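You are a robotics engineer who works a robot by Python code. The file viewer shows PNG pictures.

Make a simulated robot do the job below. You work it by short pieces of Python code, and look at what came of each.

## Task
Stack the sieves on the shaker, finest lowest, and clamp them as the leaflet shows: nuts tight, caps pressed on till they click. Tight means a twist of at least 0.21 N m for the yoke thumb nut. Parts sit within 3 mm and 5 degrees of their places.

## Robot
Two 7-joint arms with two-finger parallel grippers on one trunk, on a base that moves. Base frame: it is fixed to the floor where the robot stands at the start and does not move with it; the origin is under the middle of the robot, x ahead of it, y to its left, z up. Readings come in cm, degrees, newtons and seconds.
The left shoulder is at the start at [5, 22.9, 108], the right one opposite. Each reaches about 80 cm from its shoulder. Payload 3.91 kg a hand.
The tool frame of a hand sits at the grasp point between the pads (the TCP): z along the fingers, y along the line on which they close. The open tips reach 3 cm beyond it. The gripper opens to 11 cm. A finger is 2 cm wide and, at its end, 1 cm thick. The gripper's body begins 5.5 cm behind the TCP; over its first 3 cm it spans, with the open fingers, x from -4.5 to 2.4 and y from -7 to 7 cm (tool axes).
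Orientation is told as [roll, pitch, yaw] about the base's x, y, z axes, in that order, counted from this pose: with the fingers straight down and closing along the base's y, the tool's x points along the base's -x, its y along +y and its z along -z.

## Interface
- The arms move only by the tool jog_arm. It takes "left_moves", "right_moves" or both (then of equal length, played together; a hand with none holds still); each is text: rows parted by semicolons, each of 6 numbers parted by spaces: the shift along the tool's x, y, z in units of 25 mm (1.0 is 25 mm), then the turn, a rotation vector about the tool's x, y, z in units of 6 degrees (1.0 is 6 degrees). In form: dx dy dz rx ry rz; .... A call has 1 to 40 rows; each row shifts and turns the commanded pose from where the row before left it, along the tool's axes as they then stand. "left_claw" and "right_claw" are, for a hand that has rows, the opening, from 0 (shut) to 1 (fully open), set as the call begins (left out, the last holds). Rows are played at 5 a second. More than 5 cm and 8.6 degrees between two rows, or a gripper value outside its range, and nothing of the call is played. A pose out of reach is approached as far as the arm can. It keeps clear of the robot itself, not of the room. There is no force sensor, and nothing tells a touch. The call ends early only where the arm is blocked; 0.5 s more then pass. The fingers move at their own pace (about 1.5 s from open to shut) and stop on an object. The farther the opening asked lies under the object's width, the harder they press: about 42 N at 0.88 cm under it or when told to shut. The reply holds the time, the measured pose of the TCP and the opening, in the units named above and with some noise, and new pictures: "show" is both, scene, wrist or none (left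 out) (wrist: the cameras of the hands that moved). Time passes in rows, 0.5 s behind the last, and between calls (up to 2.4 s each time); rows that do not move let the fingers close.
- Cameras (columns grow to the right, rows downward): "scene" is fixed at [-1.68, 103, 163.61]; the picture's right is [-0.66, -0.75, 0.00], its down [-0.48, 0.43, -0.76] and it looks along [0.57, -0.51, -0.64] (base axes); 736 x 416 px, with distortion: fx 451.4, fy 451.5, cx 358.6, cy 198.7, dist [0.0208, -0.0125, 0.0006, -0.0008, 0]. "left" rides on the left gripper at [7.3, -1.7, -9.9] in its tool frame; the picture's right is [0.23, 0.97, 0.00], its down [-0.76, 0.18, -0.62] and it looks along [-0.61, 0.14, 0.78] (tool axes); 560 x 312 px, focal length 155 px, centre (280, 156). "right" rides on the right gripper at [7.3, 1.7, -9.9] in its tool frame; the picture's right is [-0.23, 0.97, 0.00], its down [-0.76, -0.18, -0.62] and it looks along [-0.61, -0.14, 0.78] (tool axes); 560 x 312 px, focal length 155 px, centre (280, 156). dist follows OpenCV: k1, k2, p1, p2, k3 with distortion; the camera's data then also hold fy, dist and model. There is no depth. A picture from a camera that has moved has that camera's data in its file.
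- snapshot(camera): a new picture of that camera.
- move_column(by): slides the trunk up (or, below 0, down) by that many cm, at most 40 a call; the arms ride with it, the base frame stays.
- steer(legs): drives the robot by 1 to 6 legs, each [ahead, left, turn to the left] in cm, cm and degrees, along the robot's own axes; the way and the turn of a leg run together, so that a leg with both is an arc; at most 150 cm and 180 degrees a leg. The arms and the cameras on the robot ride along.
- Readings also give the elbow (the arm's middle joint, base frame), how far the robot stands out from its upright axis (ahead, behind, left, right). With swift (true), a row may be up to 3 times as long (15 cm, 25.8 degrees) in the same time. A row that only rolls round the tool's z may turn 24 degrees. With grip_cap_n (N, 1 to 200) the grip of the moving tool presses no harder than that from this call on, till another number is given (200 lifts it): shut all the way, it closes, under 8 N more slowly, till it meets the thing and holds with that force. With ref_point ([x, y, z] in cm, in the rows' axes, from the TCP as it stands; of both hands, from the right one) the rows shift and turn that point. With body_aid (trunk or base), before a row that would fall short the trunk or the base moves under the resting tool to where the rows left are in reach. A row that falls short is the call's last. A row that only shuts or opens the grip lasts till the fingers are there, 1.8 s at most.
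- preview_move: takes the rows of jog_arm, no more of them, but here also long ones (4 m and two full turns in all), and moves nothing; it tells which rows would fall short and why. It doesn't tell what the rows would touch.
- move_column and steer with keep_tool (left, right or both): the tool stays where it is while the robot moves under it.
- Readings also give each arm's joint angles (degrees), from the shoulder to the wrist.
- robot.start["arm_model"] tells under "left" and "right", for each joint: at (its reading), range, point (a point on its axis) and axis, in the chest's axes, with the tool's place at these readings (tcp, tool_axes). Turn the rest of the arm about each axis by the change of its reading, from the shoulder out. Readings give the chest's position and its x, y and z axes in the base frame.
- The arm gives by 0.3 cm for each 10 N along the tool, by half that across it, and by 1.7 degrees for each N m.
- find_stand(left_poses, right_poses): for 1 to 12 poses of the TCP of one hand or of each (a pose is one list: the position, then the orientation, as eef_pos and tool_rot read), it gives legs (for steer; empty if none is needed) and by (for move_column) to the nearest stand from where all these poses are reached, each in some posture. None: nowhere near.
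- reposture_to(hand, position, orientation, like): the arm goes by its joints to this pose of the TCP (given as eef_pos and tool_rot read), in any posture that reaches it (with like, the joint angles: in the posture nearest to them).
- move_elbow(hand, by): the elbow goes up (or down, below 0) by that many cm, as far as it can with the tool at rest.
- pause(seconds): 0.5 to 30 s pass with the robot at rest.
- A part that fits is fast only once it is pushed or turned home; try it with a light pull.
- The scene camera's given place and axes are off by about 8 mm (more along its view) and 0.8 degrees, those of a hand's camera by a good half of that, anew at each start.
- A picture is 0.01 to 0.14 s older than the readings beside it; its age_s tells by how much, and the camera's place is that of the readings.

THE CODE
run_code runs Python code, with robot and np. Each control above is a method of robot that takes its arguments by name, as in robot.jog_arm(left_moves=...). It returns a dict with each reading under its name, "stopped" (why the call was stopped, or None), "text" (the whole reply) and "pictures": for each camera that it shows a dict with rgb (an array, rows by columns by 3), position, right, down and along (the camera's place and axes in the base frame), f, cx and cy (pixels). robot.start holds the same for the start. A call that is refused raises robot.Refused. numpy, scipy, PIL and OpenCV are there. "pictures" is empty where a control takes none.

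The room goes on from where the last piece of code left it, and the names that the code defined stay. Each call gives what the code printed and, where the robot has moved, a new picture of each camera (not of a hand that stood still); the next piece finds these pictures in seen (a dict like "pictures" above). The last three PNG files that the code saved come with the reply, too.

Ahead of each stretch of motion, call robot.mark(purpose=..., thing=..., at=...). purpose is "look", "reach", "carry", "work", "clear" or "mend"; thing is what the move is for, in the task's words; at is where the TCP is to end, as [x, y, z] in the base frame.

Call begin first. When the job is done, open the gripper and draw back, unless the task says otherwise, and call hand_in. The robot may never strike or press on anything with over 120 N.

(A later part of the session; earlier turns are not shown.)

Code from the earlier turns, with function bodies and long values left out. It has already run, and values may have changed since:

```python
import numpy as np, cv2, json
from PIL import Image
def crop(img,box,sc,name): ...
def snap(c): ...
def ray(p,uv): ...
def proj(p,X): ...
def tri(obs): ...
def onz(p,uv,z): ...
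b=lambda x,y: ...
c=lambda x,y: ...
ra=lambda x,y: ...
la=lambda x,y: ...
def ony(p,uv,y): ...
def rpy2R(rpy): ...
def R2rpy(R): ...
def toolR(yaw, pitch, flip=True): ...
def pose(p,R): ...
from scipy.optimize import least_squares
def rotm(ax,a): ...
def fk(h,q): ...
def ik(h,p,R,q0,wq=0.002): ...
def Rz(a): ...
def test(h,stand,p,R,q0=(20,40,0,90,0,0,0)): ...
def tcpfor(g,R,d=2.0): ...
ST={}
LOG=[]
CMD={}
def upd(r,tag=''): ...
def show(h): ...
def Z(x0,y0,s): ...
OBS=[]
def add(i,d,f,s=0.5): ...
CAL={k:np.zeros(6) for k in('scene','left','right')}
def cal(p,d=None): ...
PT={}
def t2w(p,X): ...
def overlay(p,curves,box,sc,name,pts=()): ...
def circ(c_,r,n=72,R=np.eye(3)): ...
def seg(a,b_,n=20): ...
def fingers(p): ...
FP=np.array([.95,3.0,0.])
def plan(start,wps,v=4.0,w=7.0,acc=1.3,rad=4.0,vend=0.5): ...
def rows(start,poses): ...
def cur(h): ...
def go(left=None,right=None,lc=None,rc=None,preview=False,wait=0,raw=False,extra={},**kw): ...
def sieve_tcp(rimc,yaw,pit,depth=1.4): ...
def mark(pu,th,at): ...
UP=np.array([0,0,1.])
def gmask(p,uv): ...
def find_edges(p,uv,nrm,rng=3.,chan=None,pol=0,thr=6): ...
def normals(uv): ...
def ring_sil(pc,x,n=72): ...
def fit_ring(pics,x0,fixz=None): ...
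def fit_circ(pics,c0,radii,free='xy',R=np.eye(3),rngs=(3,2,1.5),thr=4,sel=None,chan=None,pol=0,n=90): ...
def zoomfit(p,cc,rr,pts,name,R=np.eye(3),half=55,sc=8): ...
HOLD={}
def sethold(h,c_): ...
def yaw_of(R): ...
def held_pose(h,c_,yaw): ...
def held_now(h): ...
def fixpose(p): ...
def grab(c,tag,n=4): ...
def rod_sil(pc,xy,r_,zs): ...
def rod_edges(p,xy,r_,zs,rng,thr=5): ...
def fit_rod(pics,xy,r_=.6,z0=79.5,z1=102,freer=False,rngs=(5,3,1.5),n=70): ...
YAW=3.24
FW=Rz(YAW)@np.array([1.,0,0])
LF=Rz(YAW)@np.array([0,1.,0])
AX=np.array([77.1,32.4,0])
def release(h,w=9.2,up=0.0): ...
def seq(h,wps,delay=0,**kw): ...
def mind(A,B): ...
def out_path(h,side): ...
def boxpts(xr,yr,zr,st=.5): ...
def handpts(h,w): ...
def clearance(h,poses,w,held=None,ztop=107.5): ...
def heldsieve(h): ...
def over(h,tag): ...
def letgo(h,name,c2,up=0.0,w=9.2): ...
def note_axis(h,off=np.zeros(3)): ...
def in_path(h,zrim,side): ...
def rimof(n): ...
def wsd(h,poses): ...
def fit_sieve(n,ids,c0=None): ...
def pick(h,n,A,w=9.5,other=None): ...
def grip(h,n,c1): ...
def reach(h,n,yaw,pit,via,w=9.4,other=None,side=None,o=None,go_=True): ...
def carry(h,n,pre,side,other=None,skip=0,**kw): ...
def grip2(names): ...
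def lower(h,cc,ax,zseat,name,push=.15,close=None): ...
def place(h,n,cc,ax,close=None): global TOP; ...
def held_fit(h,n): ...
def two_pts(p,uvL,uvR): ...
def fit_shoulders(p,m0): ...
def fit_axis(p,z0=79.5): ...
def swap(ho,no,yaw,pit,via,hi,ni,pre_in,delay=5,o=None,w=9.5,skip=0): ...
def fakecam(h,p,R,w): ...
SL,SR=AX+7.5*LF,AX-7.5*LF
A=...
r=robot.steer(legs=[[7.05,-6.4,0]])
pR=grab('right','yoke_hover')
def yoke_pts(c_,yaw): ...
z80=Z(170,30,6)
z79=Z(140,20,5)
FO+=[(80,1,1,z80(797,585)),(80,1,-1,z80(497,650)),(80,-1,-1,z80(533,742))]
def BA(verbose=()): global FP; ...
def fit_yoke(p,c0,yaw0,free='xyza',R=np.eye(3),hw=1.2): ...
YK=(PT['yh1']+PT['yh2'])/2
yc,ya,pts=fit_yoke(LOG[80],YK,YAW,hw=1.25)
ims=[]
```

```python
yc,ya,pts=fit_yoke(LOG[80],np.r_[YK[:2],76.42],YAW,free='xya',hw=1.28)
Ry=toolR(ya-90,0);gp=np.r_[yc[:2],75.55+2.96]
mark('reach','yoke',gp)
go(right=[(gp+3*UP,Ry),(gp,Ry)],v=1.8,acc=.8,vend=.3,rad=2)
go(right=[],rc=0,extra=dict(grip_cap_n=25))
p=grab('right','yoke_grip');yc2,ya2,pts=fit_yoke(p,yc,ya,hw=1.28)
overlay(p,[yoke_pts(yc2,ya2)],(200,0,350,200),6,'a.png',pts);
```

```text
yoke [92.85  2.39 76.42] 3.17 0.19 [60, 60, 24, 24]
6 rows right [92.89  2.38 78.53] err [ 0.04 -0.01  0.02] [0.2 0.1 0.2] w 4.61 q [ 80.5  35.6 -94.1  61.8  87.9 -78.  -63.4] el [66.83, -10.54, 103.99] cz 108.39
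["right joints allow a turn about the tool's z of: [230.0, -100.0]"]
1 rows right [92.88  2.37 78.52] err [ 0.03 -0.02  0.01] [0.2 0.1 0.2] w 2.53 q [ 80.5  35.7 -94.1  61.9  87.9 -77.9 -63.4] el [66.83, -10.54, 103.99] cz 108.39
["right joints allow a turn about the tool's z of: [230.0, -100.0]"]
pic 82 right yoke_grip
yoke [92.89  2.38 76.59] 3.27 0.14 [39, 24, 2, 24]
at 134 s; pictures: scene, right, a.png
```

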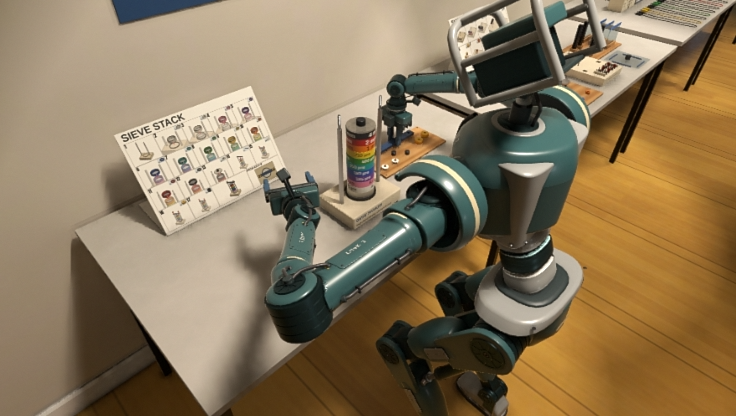

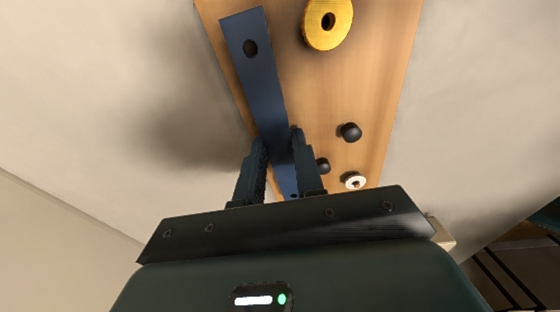

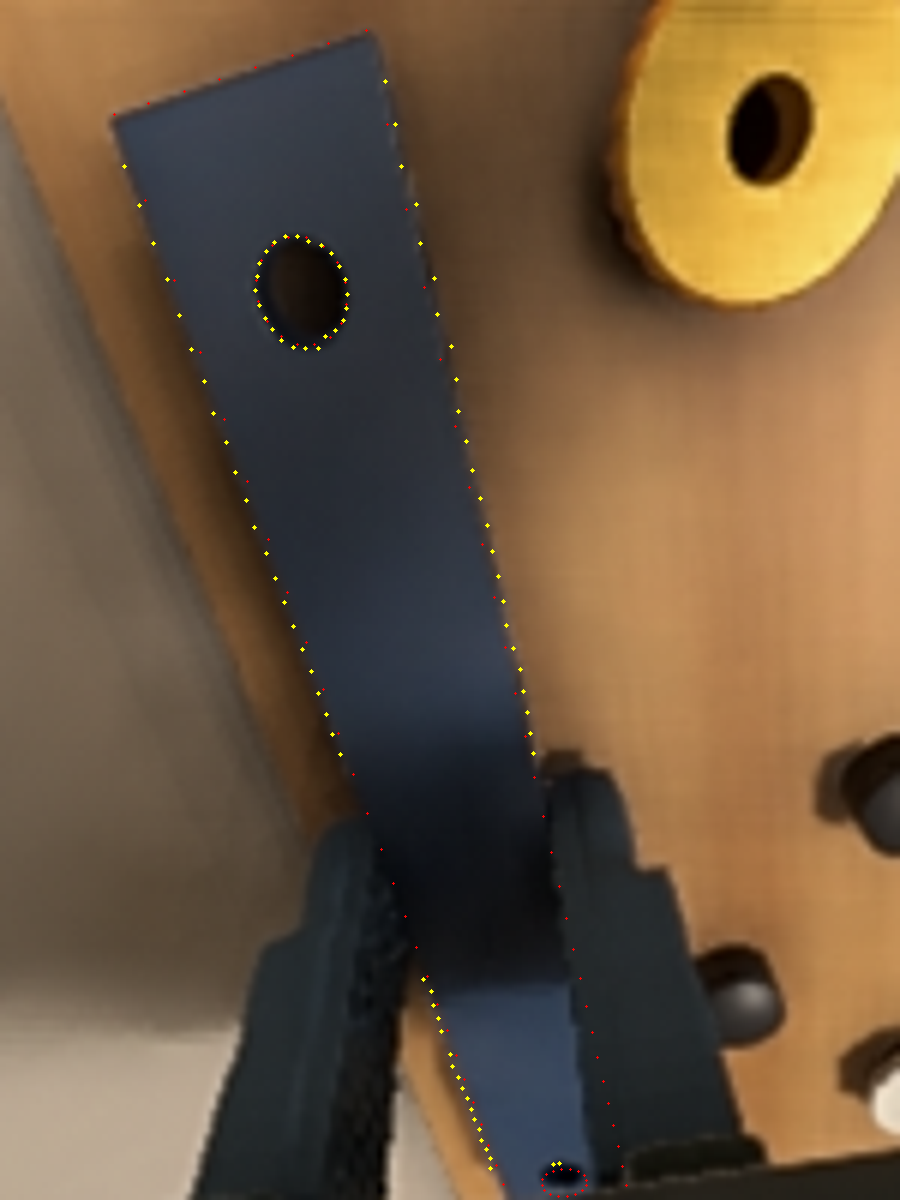

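```python
yc2,ya2,pts=fit_yoke(p,yc,ya,hw=1.3);sethold('right',yc2);print(HOLD['right']['o'],ya2-yaw_of(p['tR'])-90)
offR=ST['right']['p']-CMD['right'][0]
mark('carry','yoke onto the two studs',[77.1,32.4,111.4])
r=robot.move_column(by=6);upd(r);CMD.clear();show('right');print(ST['chest'])
ypts=(np.vstack([yoke_pts(np.array([0,0,z]),ya2) for z in(0,-1)]))@HOLD['right']['Rs'].T+HOLD['right']['o']
yw=YAW-90
B=seq('right',[held_pose('right',[91.5,4,100],yw),held_pose('right',[87,13,111.5],yw),held_pose('right',AX+1.5*FW-3*LF+110.8*UP,yw),held_pose('right',AX+109.3*UP,yw)],rad=5,v=3.4,acc=1.0)
print(clearance('right',B,2.6,ypts,ztop=108.0));r=go(right=B+[held_pose('right',AX+104.2*UP,yw)],raw=True,preview=True)
```

```text
yoke [92.91  2.38 76.45] 3.26 0.16 [41, 24, 6, 24]
[-1.74489282e-03 -3.12319332e-02  2.06917348e+00] -0.08061803165715276
right [92.95  2.33 84.48] [ 0.1 -0.2 93.4] w 2.57 q [ 81.   35.6 -95.2  61.8  88.6 -77.4 -63.5] el [66.6, -10.69, 110.03]
[ 33.41  26.82 114.45]
((np.float64(9.04), 9), np.float64(82.09))
21 rows: every row is in reach
at 135 s; pictures: scene, right, left
```

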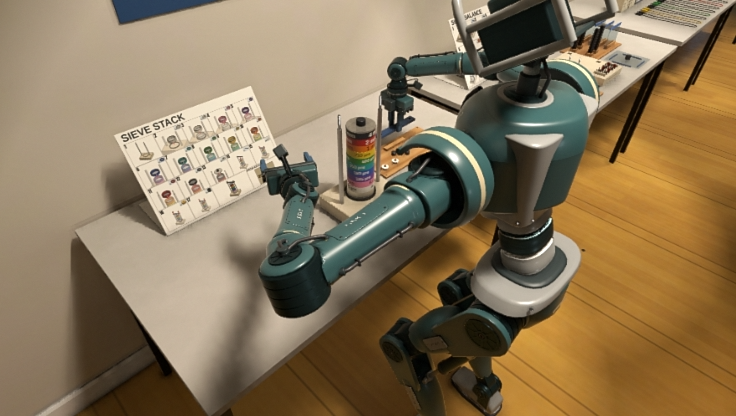

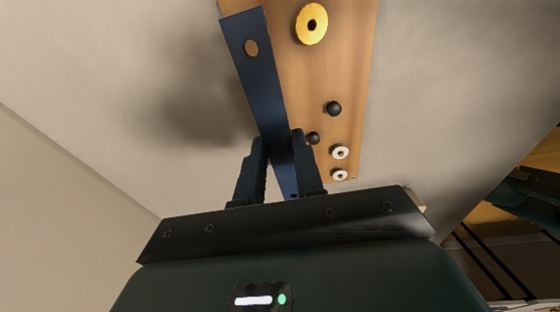

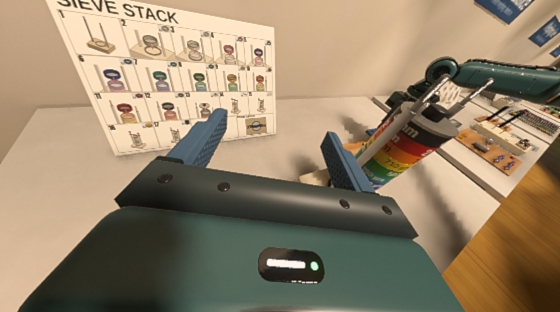

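```python
pS=grab('scene','yoke_up');crop(pS['rgb'],(365,95,455,180),12,'a.png')
pL=grab('left','leaflet');
src=np.float32([[49,3],[277,25],[275,143],[114,154]]);crop(pL['rgb'],(40,0,290,160),6,'b.png')
```

```text
pic 83 scene yoke_up
pic 84 left leaflet
at 135 s; pictures: a.png, b.png
```

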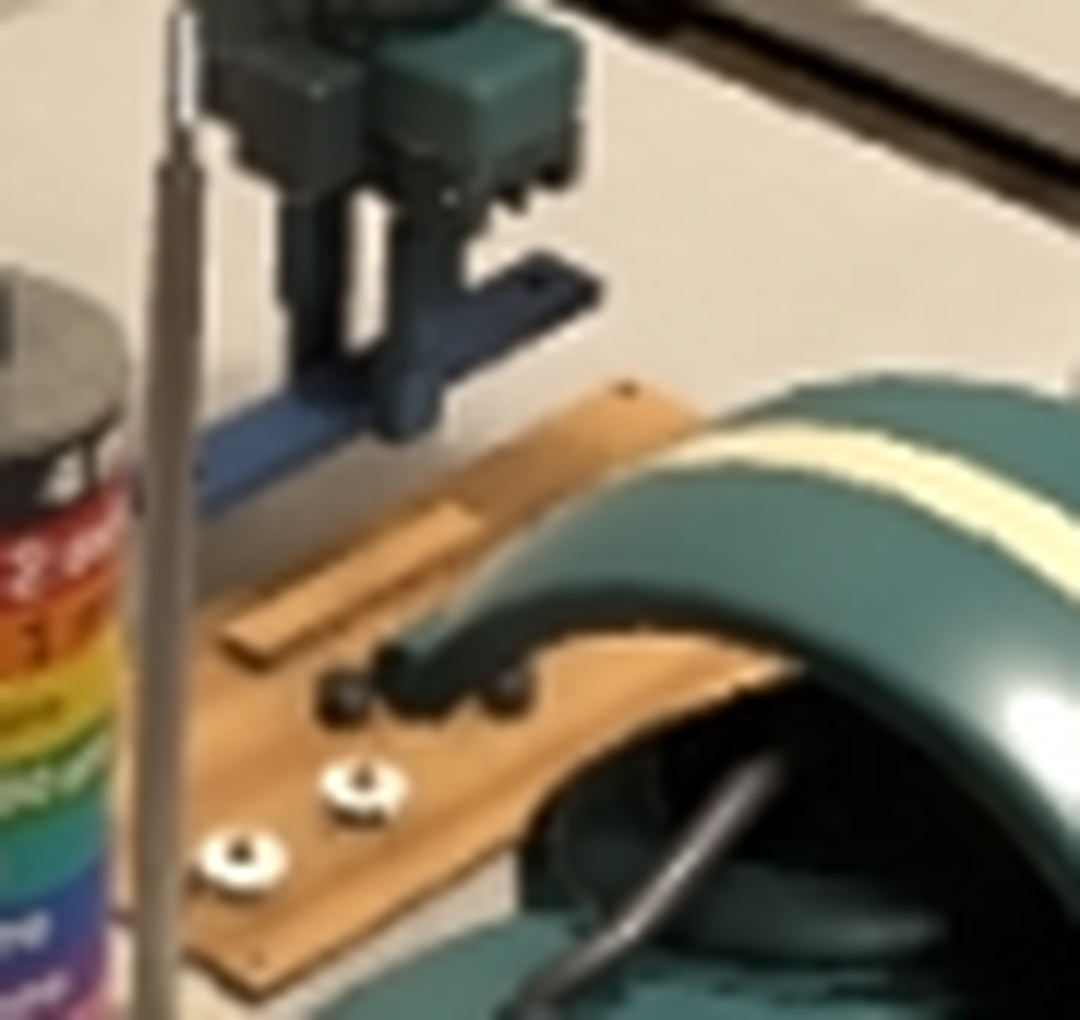

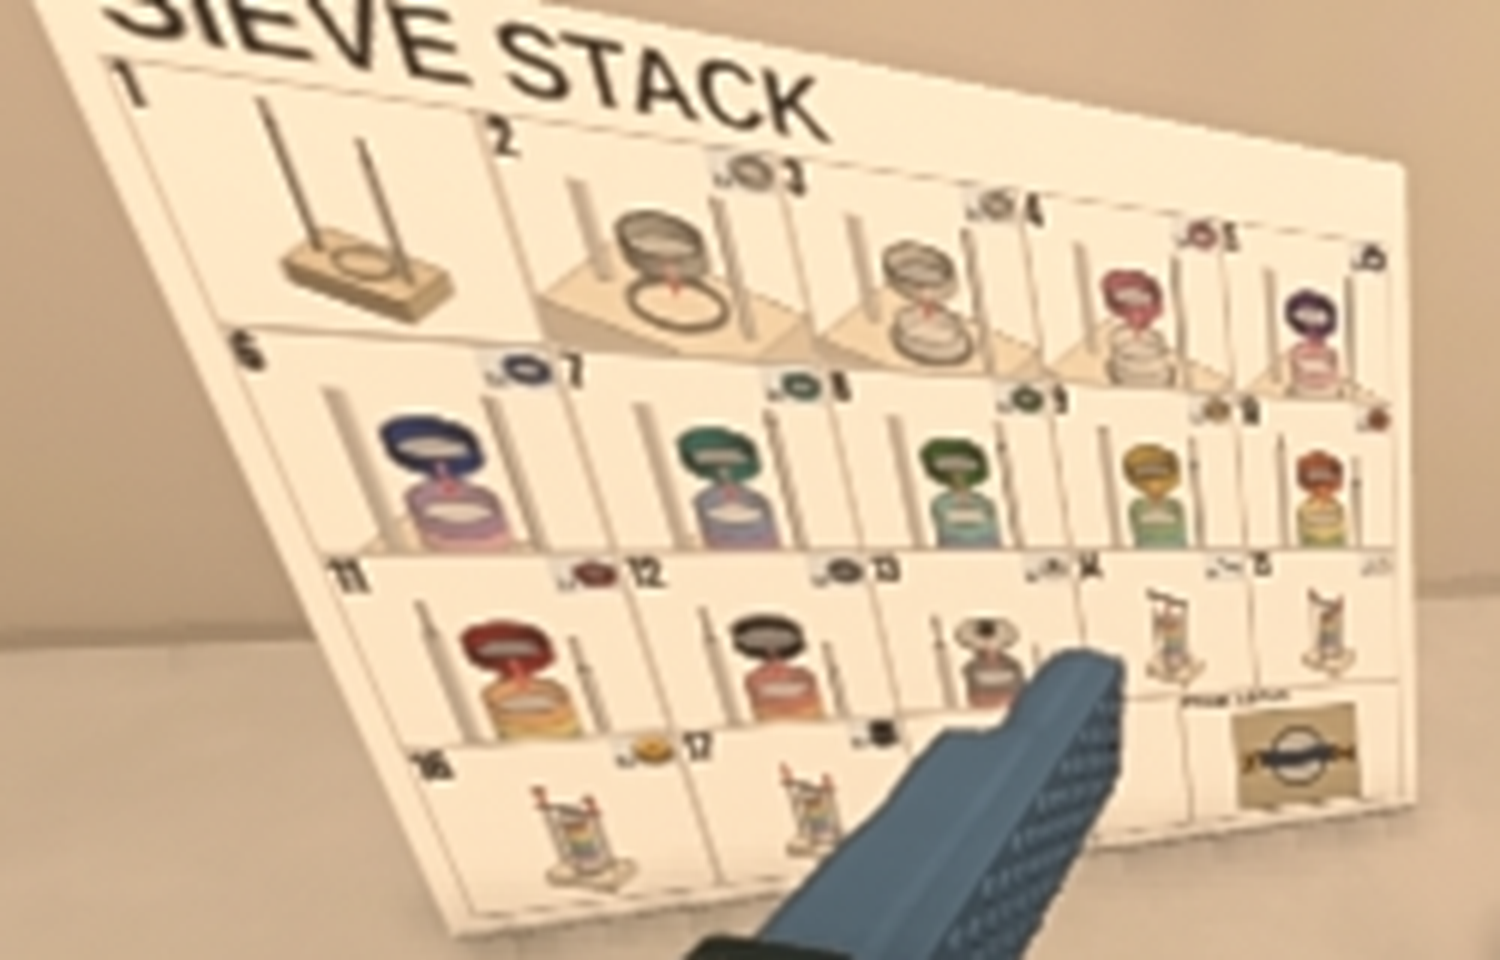

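```python
go(right=B,raw=True)
pR=grab('right','yoke_over');pL=grab('left','yoke_over')
c_,R_=held_now('right');yc3,ya3,pts=fit_yoke(pR,c_,YAW,hw=1.3)
ZT=107.3
def studs(): return [circ(S_+ZT*UP,.28,24) for S_ in(SL,SR)]
overlay(pR,[yoke_pts(yc3,ya3)]+studs(),(200,0,350,200),6,'a.png')
overlay(pL,[yoke_pts(yc3,ya3)]+studs(),(400,20,540,130),10,'b.png');
```

```text
20 rows right [ 77.26  32.71 111.3 ] err [ 0.19  0.31 -0.07] [-0.1 -0.  -0.2] w 2.57 q [110.9   6.8 -88.2  78.9 109.6 -98.1 -16. ] el [68.52, 4.53, 125.68] cz 114.42
["right joints allow a turn about the tool's z of: [210.0, -150.0]"]
pic 85 right yoke_over
pic 86 left yoke_over
yoke [ 77.23  32.77 109.28] 3.1 0.16 [40, 22, 2, 20]
at 140 s; pictures: scene, right, a.png, b.png
```

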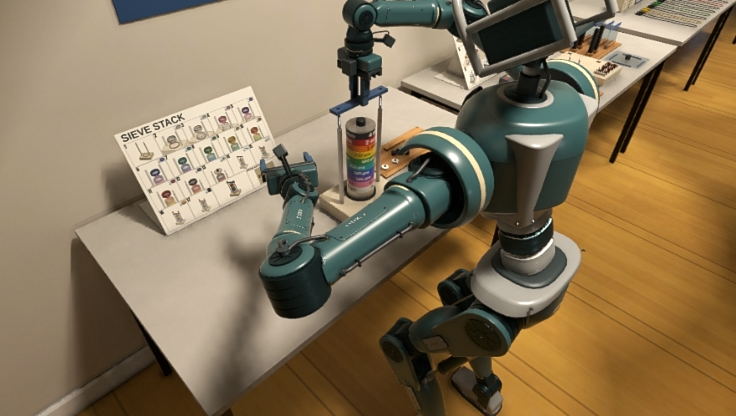

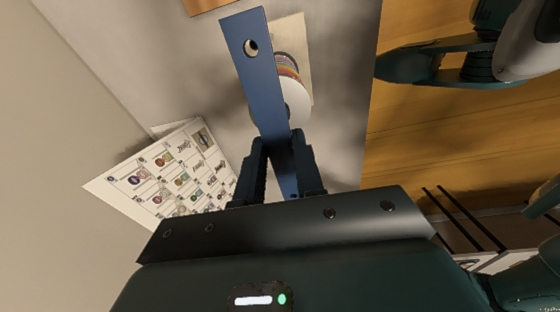

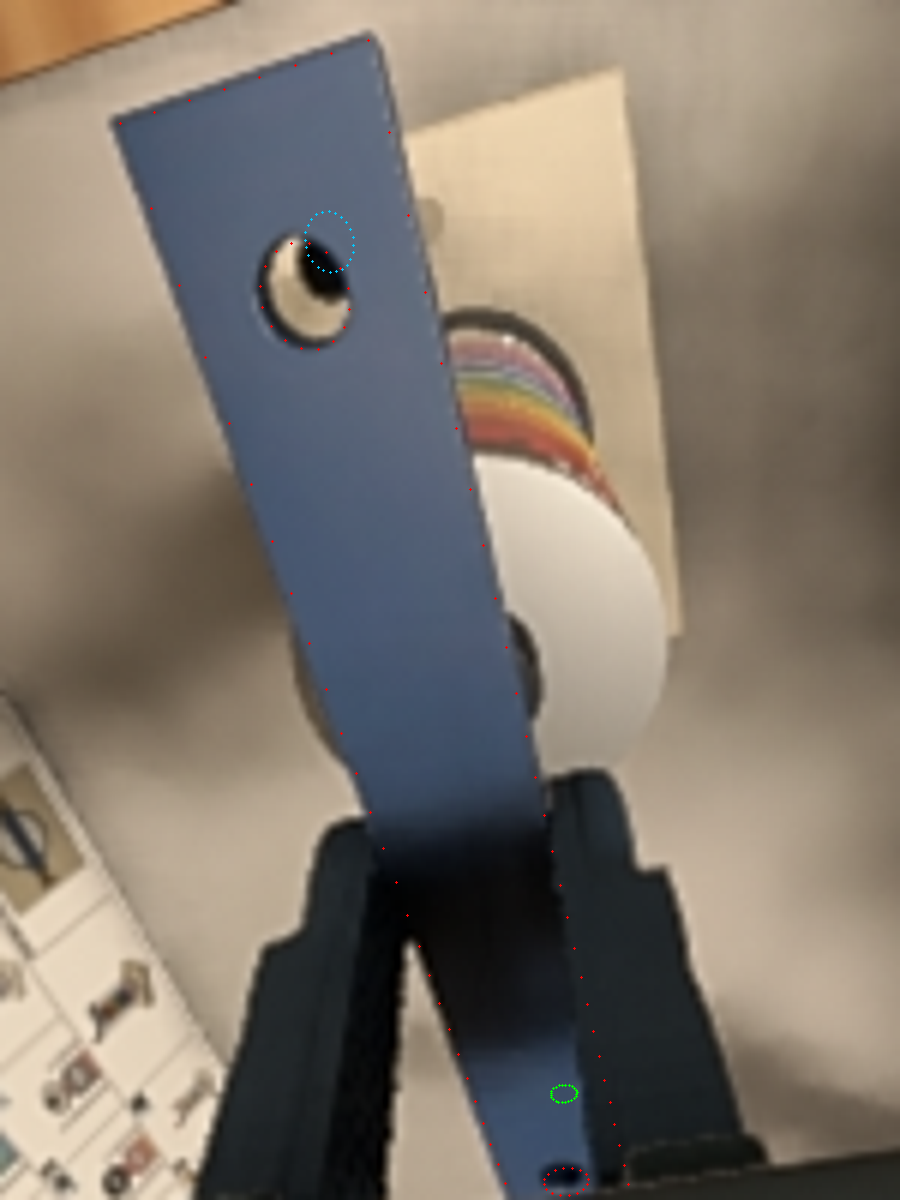

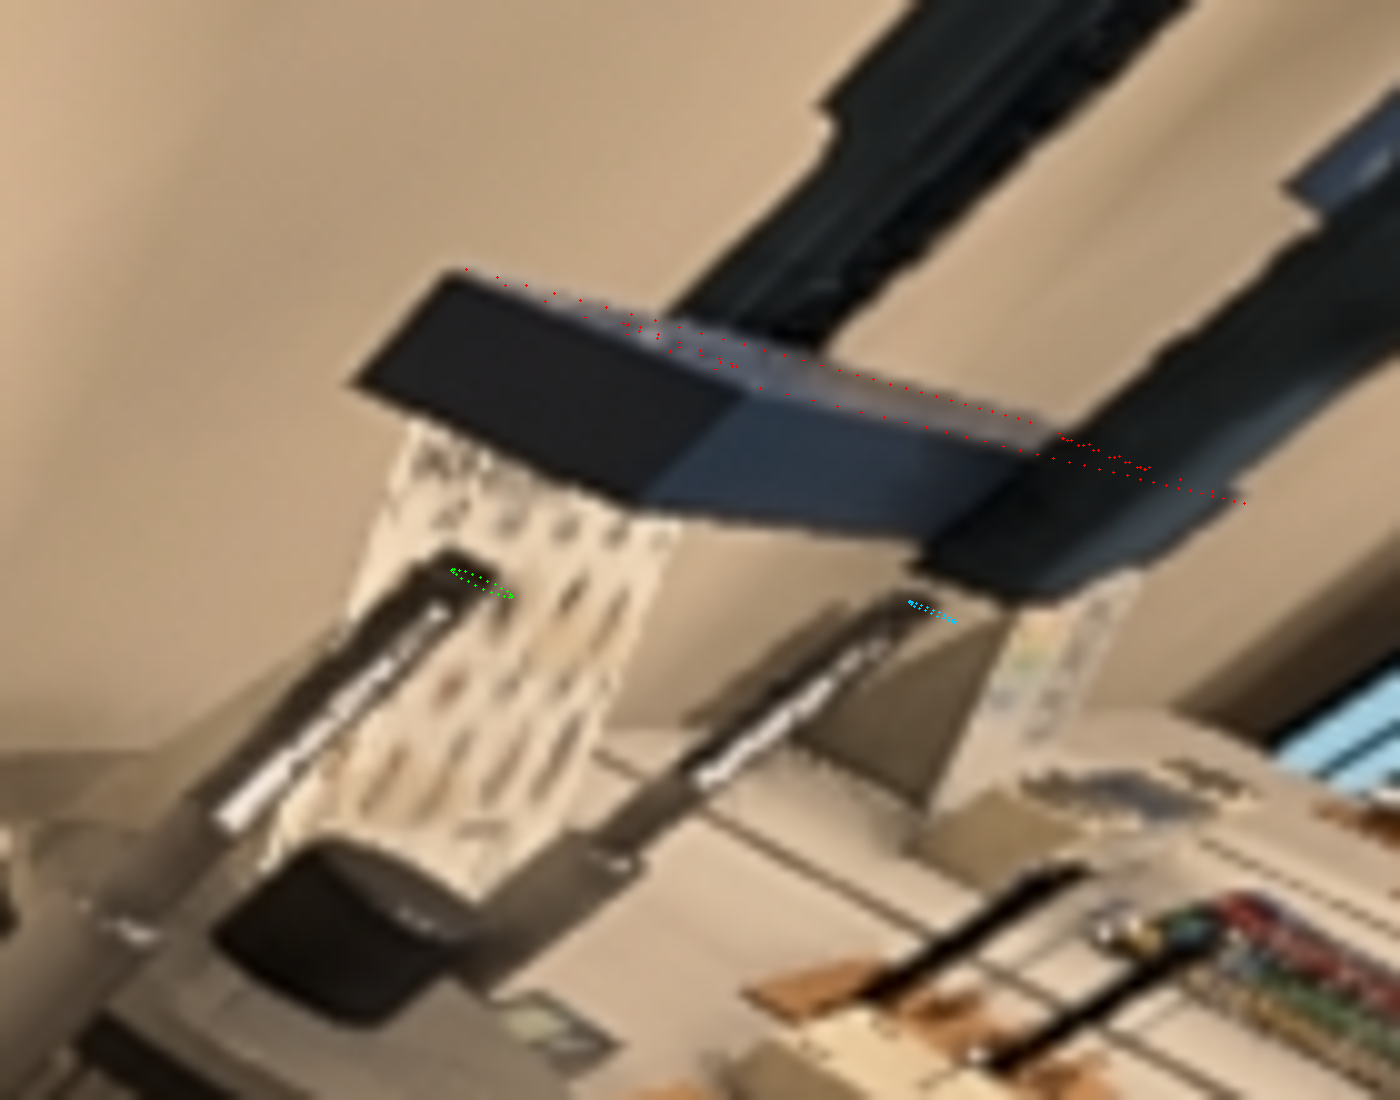

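```python
def vline(p,xy,z0,z1,rng=3,n=12,thr=5):
    """lateral position (cm, + to the left as seen) of a vertical edge relative to xy"""
    pc=cal(p);d=np.r_[np.array(xy[:2])-pc['position'][:2],0];d/=np.linalg.norm(d);lat=np.array([-d[1],d[0],0]);o=0
    for r_ in(rng,1.5):
        P=np.c_[np.tile(xy[:2],(n,1)),np.linspace(z0,z1,n)]+o*lat;uv=proj(pc,P);tg=proj(pc,P+.01*UP)-uv;tg/=np.linalg.norm(tg,axis=1)[:,None];nn=np.c_[tg[:,1],-tg[:,0]]
        e,ok=find_edges(p,uv,nn,r_,thr=thr);g=((proj(pc,P+.01*lat)-uv)*nn).sum(1)/.01;x=(((e-uv)*nn).sum(1)/g)[ok];o+=np.median(x)
    return o,np.std(x),lat
def cyl_lat(p,xy,r_,z0,z1,**kw):
    pc=cal(p);d=np.r_[np.array(xy[:2])-pc['position'][:2],0];d/=np.linalg.norm(d);lat=np.array([-d[1],d[0],0])
    a,sa,_=vline(p,np.r_[xy[:2],0]+r_*lat,z0,z1,**kw);b_,sb,_=vline(p,np.r_[xy[:2],0]-r_*lat,z0,z1,**kw)
    print('  lat %.3f  r %.3f  sd %.2f %.2f'%((a+b_)/2,r_+(a-b_)/2,sa,sb));return (a+b_)/2,lat
for i in(84,86):
    print(i);cyl_lat(LOG[i],SL,.4,104.6,106.7);cyl_lat(LOG[i],SL,.65,101.8,103);cyl_lat(LOG[i],SR,.4,104.6,106.7)
Q=Rz(ya3)
for s in(1,-1): print('yoke corner',s,vline(pL,yc3+Q@[s*1.3,9.15,0],yc3[2]-.85,yc3[2]-.15)[:2])
print('hole',(yc3+Q@[0,7.5,0]).round(2),(yc3-Q@[0,7.5,0]).round(2),'studs',SL.round(2),SR.round(2))
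cl3,rr,pts=fit_circ([pR],[77.04,32.3,101.46],[4.0],'xy',sel=lambda e,k:(e[:,0]<-1.6)&(e[:,1]<2.5))
overlay(pR,[circ(yc3-Q@[0,7.5,0],.45,40),circ(yc3-Q@[0,7.5,1],.45,40),circ(SR+107*UP,.4,40),circ(SR+103.25*UP,.65,40),circ(SR+107.3*UP,.28,40)],(235,28,270,63),28,'a.png');
```

```text
84
  lat 0.017  r 0.178  sd 0.02 0.08
  lat 0.222  r 0.662  sd 0.09 0.01
  lat 0.127  r 0.135  sd 0.02 0.03
86
  lat 0.025  r 0.172  sd 0.02 0.04
  lat 0.229  r 0.669  sd 0.07 0.02
  lat 0.128  r 0.122  sd 0.02 0.03
yoke corner 1 (np.float64(0.018492349595631508), np.float64(0.004226248596676561))
yoke corner -1 (np.float64(0.12482767673846222), np.float64(0.004322216577062197))
hole [ 76.82  40.26 109.28] [ 77.64  25.28 109.28] studs [76.68 39.89  0.  ] [77.52 24.91  0.  ]
fit [ 77.13  32.52 101.46] [4.] med 0.05 n 24
at 140 s; pictures: a.png
```

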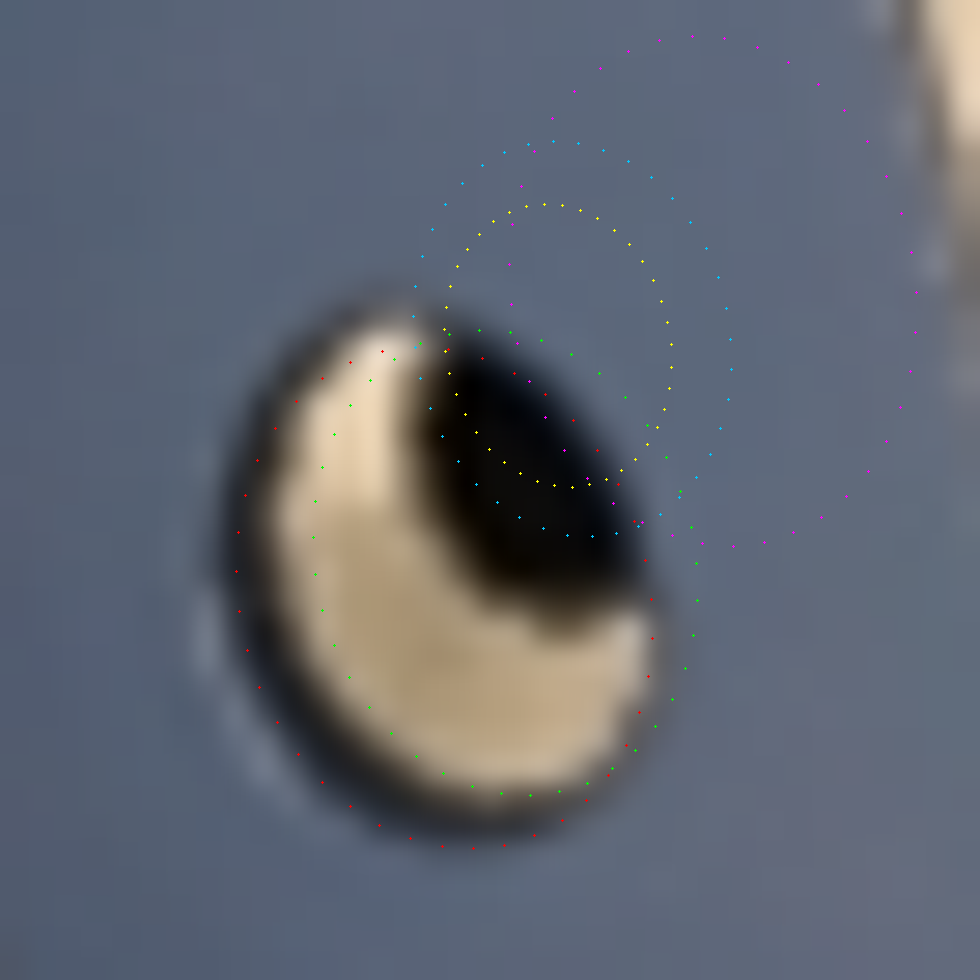

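```python
p0,R_=CMD['right'];d=np.array([-.08,-.18,0])
go(right=[(p0+d-.65*UP,R_)],v=.5,acc=.4,vend=.15)
pR=grab('right','yoke_over2');pL=grab('left','yoke_over2')
c_,R_=held_now('right');yc3,ya3,pts=fit_yoke(pR,c_,YAW,hw=1.3);Q=Rz(ya3)
cl3,rr,pts=fit_circ([pR],[77.04,32.3,101.46],[4.0],'xy',sel=lambda e,k:(e[:,0]<-1.6)&(e[:,1]<2.5))
hR=yc3-Q@[0,7.5,0]
overlay(pR,[circ(hR,.45,40),circ(hR-UP,.45,40),circ(np.r_[hR[:2],107],.4,40),circ(np.r_[hR[:2],103.25],.65,40)],(235,28,270,63),28,'a.png')
l0,lat=cyl_lat(pL,SL,.65,101.8,103);lc=np.mean([vline(pL,yc3+Q@[s*1.3,9.15,0],yc3[2]-.85,yc3[2]-.15)[0] for s in(1,-1)])
print('left hole minus stud, lateral',((yc3+Q@[0,7.5,0]-SL)@lat+lc-l0).round(3))
crop(pL['rgb'],(410,30,530,120),10,'b.png')
```

```text
3 rows right [ 77.01  32.47 110.76] err [0.02 0.25 0.04] [-0.1 -0.  -0.2] w 2.57 q [110.3   7.3 -88.4  80.1 109.2 -97.6 -15.5] el [68.88, 4.16, 125.29] cz 114.43
["right joints allow a turn about the tool's z of: [210.0, -160.0]"]
pic 87 right yoke_over2
pic 88 left yoke_over2
yoke [ 77.01  32.44 108.71] 3.08 0.2 [42, 21, 3, 21]
fit [ 77.02  32.46 101.46] [4.] med 0.09 n 24
  lat 0.221  r 0.667  sd 0.07 0.02
left hole minus stud, lateral -0.264
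at 141 s; pictures: scene, right, a.png, b.png
```

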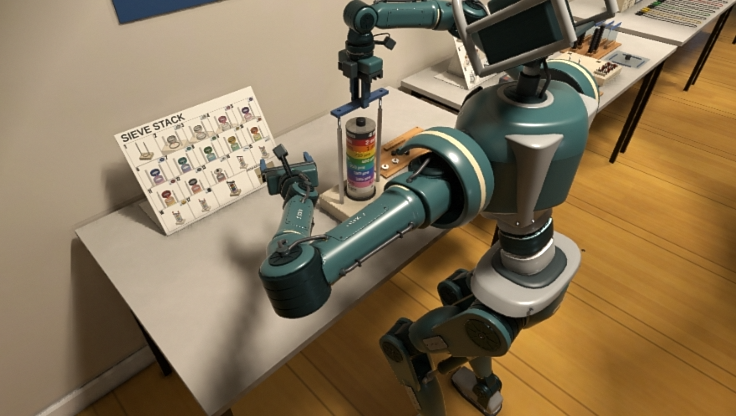

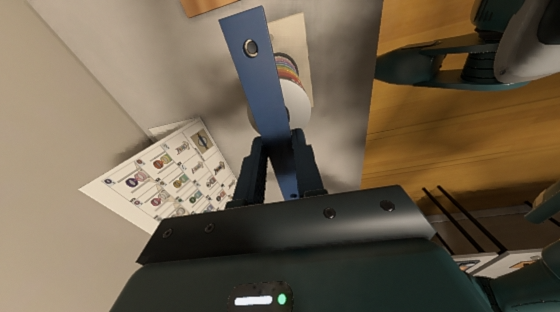

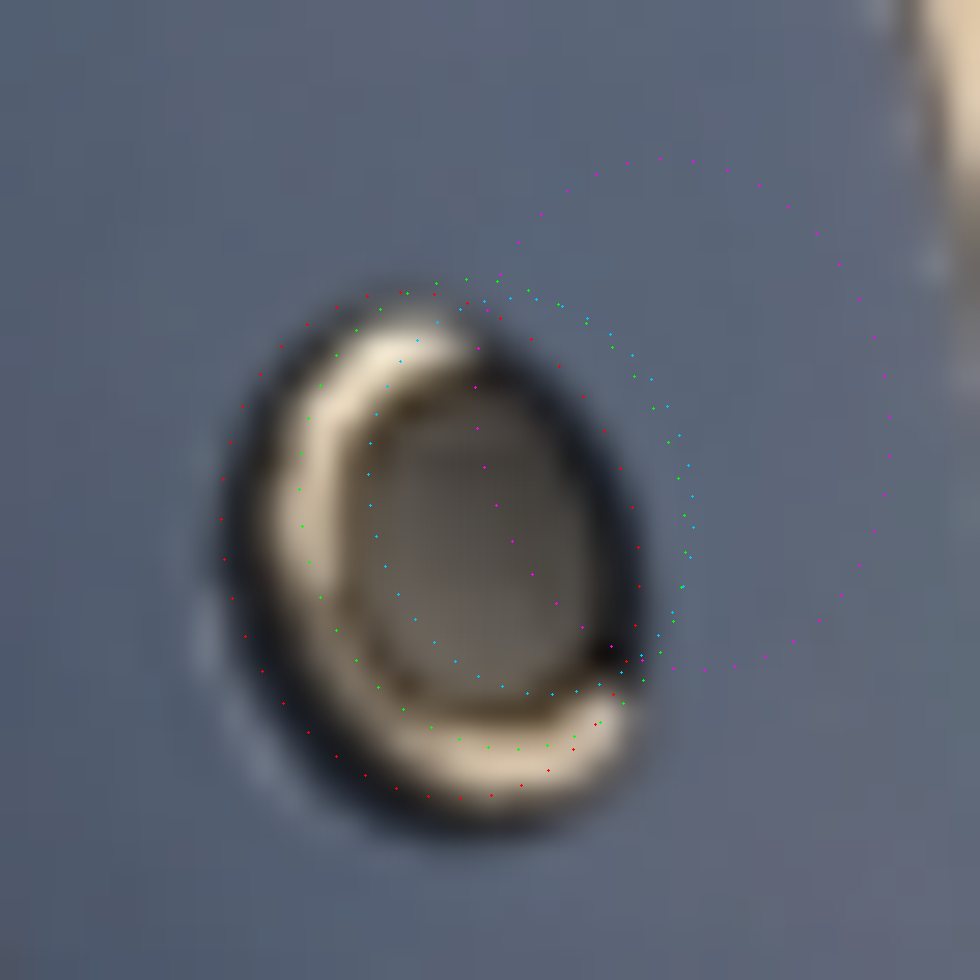

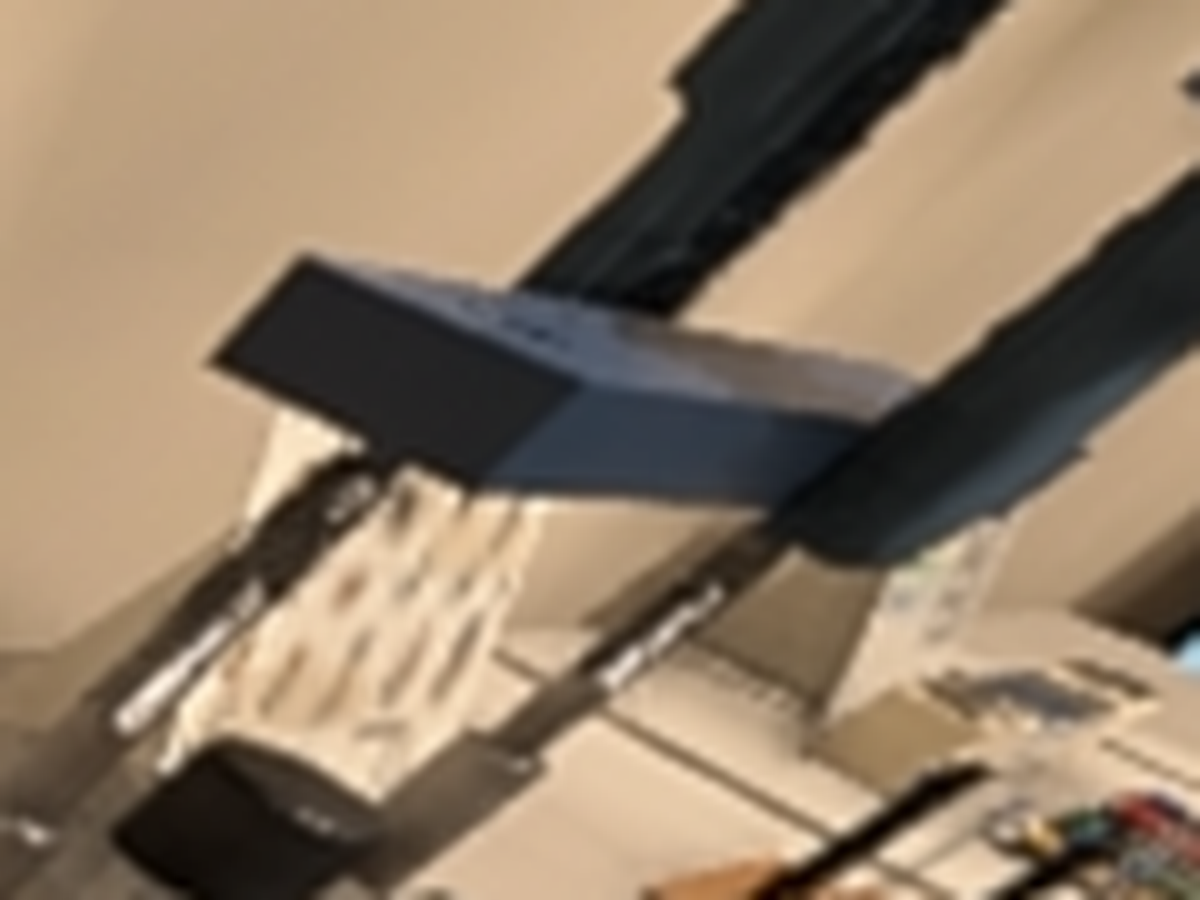

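```python
def vline(p,xy,z0,z1,rng=3,n=12,thr=5,pol=0):
    pc=cal(p);d=np.r_[np.array(xy[:2])-pc['position'][:2],0];d/=np.linalg.norm(d);lat=np.array([-d[1],d[0],0]);o=0
    for r_ in(rng,1.5):
        P=np.c_[np.tile(xy[:2],(n,1)),np.linspace(z0,z1,n)]+o*lat;uv=proj(pc,P);tg=proj(pc,P+.01*UP)-uv;tg/=np.linalg.norm(tg,axis=1)[:,None];nn=np.c_[tg[:,1],-tg[:,0]]
        g=((proj(pc,P+.01*lat)-uv)*nn).sum(1)/.01;nn*=np.sign(g)[:,None];g=abs(g)
        e,ok=find_edges(p,uv,nn,r_,thr=thr,pol=pol);x=(((e-uv)*nn).sum(1)/g)[ok];o+=np.median(x)
    return o,np.std(x),lat,e[ok]
pc=cal(pL);d=np.r_[SL[:2]-pc['position'][:2],0];d/=np.linalg.norm(d);lat=np.array([-d[1],d[0],0])
a=vline(pL,SL+.55*lat,106,106.9,pol=1,rng=2.5);b_=vline(pL,SL-.25*lat,106,106.9,pol=-1,rng=2.5);print('stud edges',.55+a[0],-.25+b_[0],a[1],b_[1]);ls=(.3+a[0]+b_[0])/2
c1=vline(pL,yc3+Q@[1.3,9.15,0],yc3[2]-.8,yc3[2]-.2,rng=5,pol=1);c2=vline(pL,yc3+Q@[-1.3,9.15,0],yc3[2]-.8,yc3[2]-.2,rng=5,pol=-1);print(c1[:2],c2[:2])
print('hole-stud',(yc3+Q@[0,7.5,0]-SL)@lat+(c1[0]+c2[0])/2-ls)
overlay(pL,[yoke_pts(yc3,ya3)],(415,45,485,105),16,'b.png',np.vstack([a[3],b_[3],c1[3],c2[3]]));
```

```text
stud edges 0.5450222181321104 -0.14081207619399672 0.03036539689577781 0.011714624694512569
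(np.float64(0.16932024720654254), np.float64(0.0028662750246514043)) (np.float64(0.2592963131605361), np.float64(0.002432919159905838))
hole-stud -0.035958362949955275
at 141 s; pictures: b.png
```

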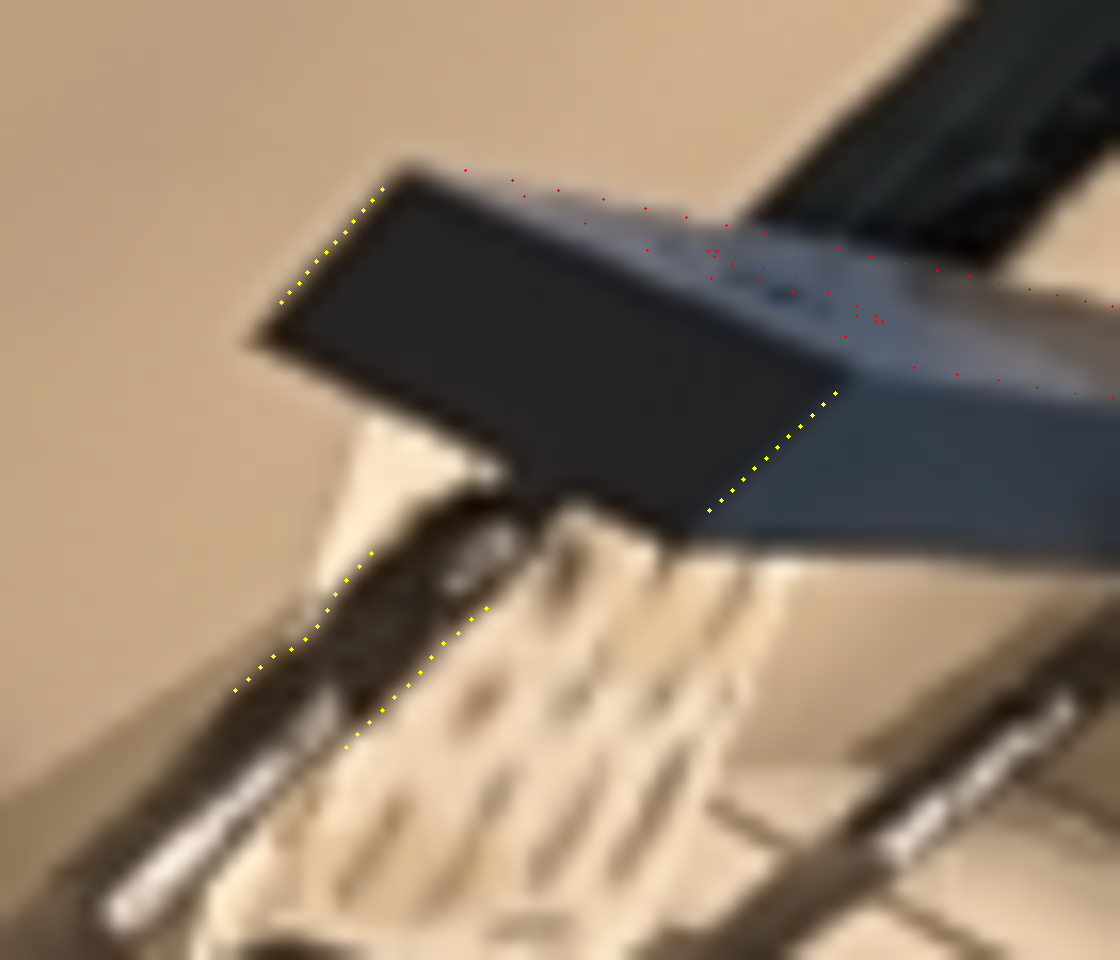

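```python
p0,R_=CMD['right'];e0=ST['right']['p'][2]-p0[2]
mark('carry','yoke down the studs onto the shoulders',p0-4.45*UP)
go(right=[(p0-1.1*UP,R_)],v=.35,acc=.3,vend=.25)
e1=ST['right']['p'][2]-CMD['right'][0][2]
pL=grab('left','yoke_in');crop(pL['rgb'],(400,30,530,130),10,'a.png')
if e1-e0<.25:
    go(right=[(p0-4.45*UP,R_)],v=.9,acc=.5,vend=.15)
    pL=grab('left','yoke_down');crop(pL['rgb'],(390,50,520,150),10,'b.png');pR=grab('right','yoke_down');yc4,ya4,pts=fit_yoke(pR,held_now('right')[0],YAW,hw=1.3)
```

```text
4 rows right [ 76.98  32.41 109.51] err [-0.01  0.19 -0.11] [-0.1 -0.  -0.2] w 2.57 q [109.2   7.8 -88.9  81.3 108.3 -96.5 -15. ] el [69.19, 3.56, 124.41] cz 114.43
["right joints allow a turn about the tool's z of: [210.0, -160.0]"]
pic 89 left yoke_in
6 rows right [ 77.04  32.39 106.45] err [0.05 0.17 0.18] [ 0.  -0.1 -0.2] w 2.57 q [106.1   8.4 -90.3  83.8 105.6 -93.7 -14. ] el [69.44, 3.51, 123.04] cz 114.44
["right joints allow a turn about the tool's z of: [210.0, -160.0]"]
pic 90 left yoke_down
pic 91 right yoke_down
yoke [ 77.05  32.39 104.39] 3.08 0.17 [42, 24, 3, 20]
at 143 s; pictures: scene, right, a.png, b.png
```

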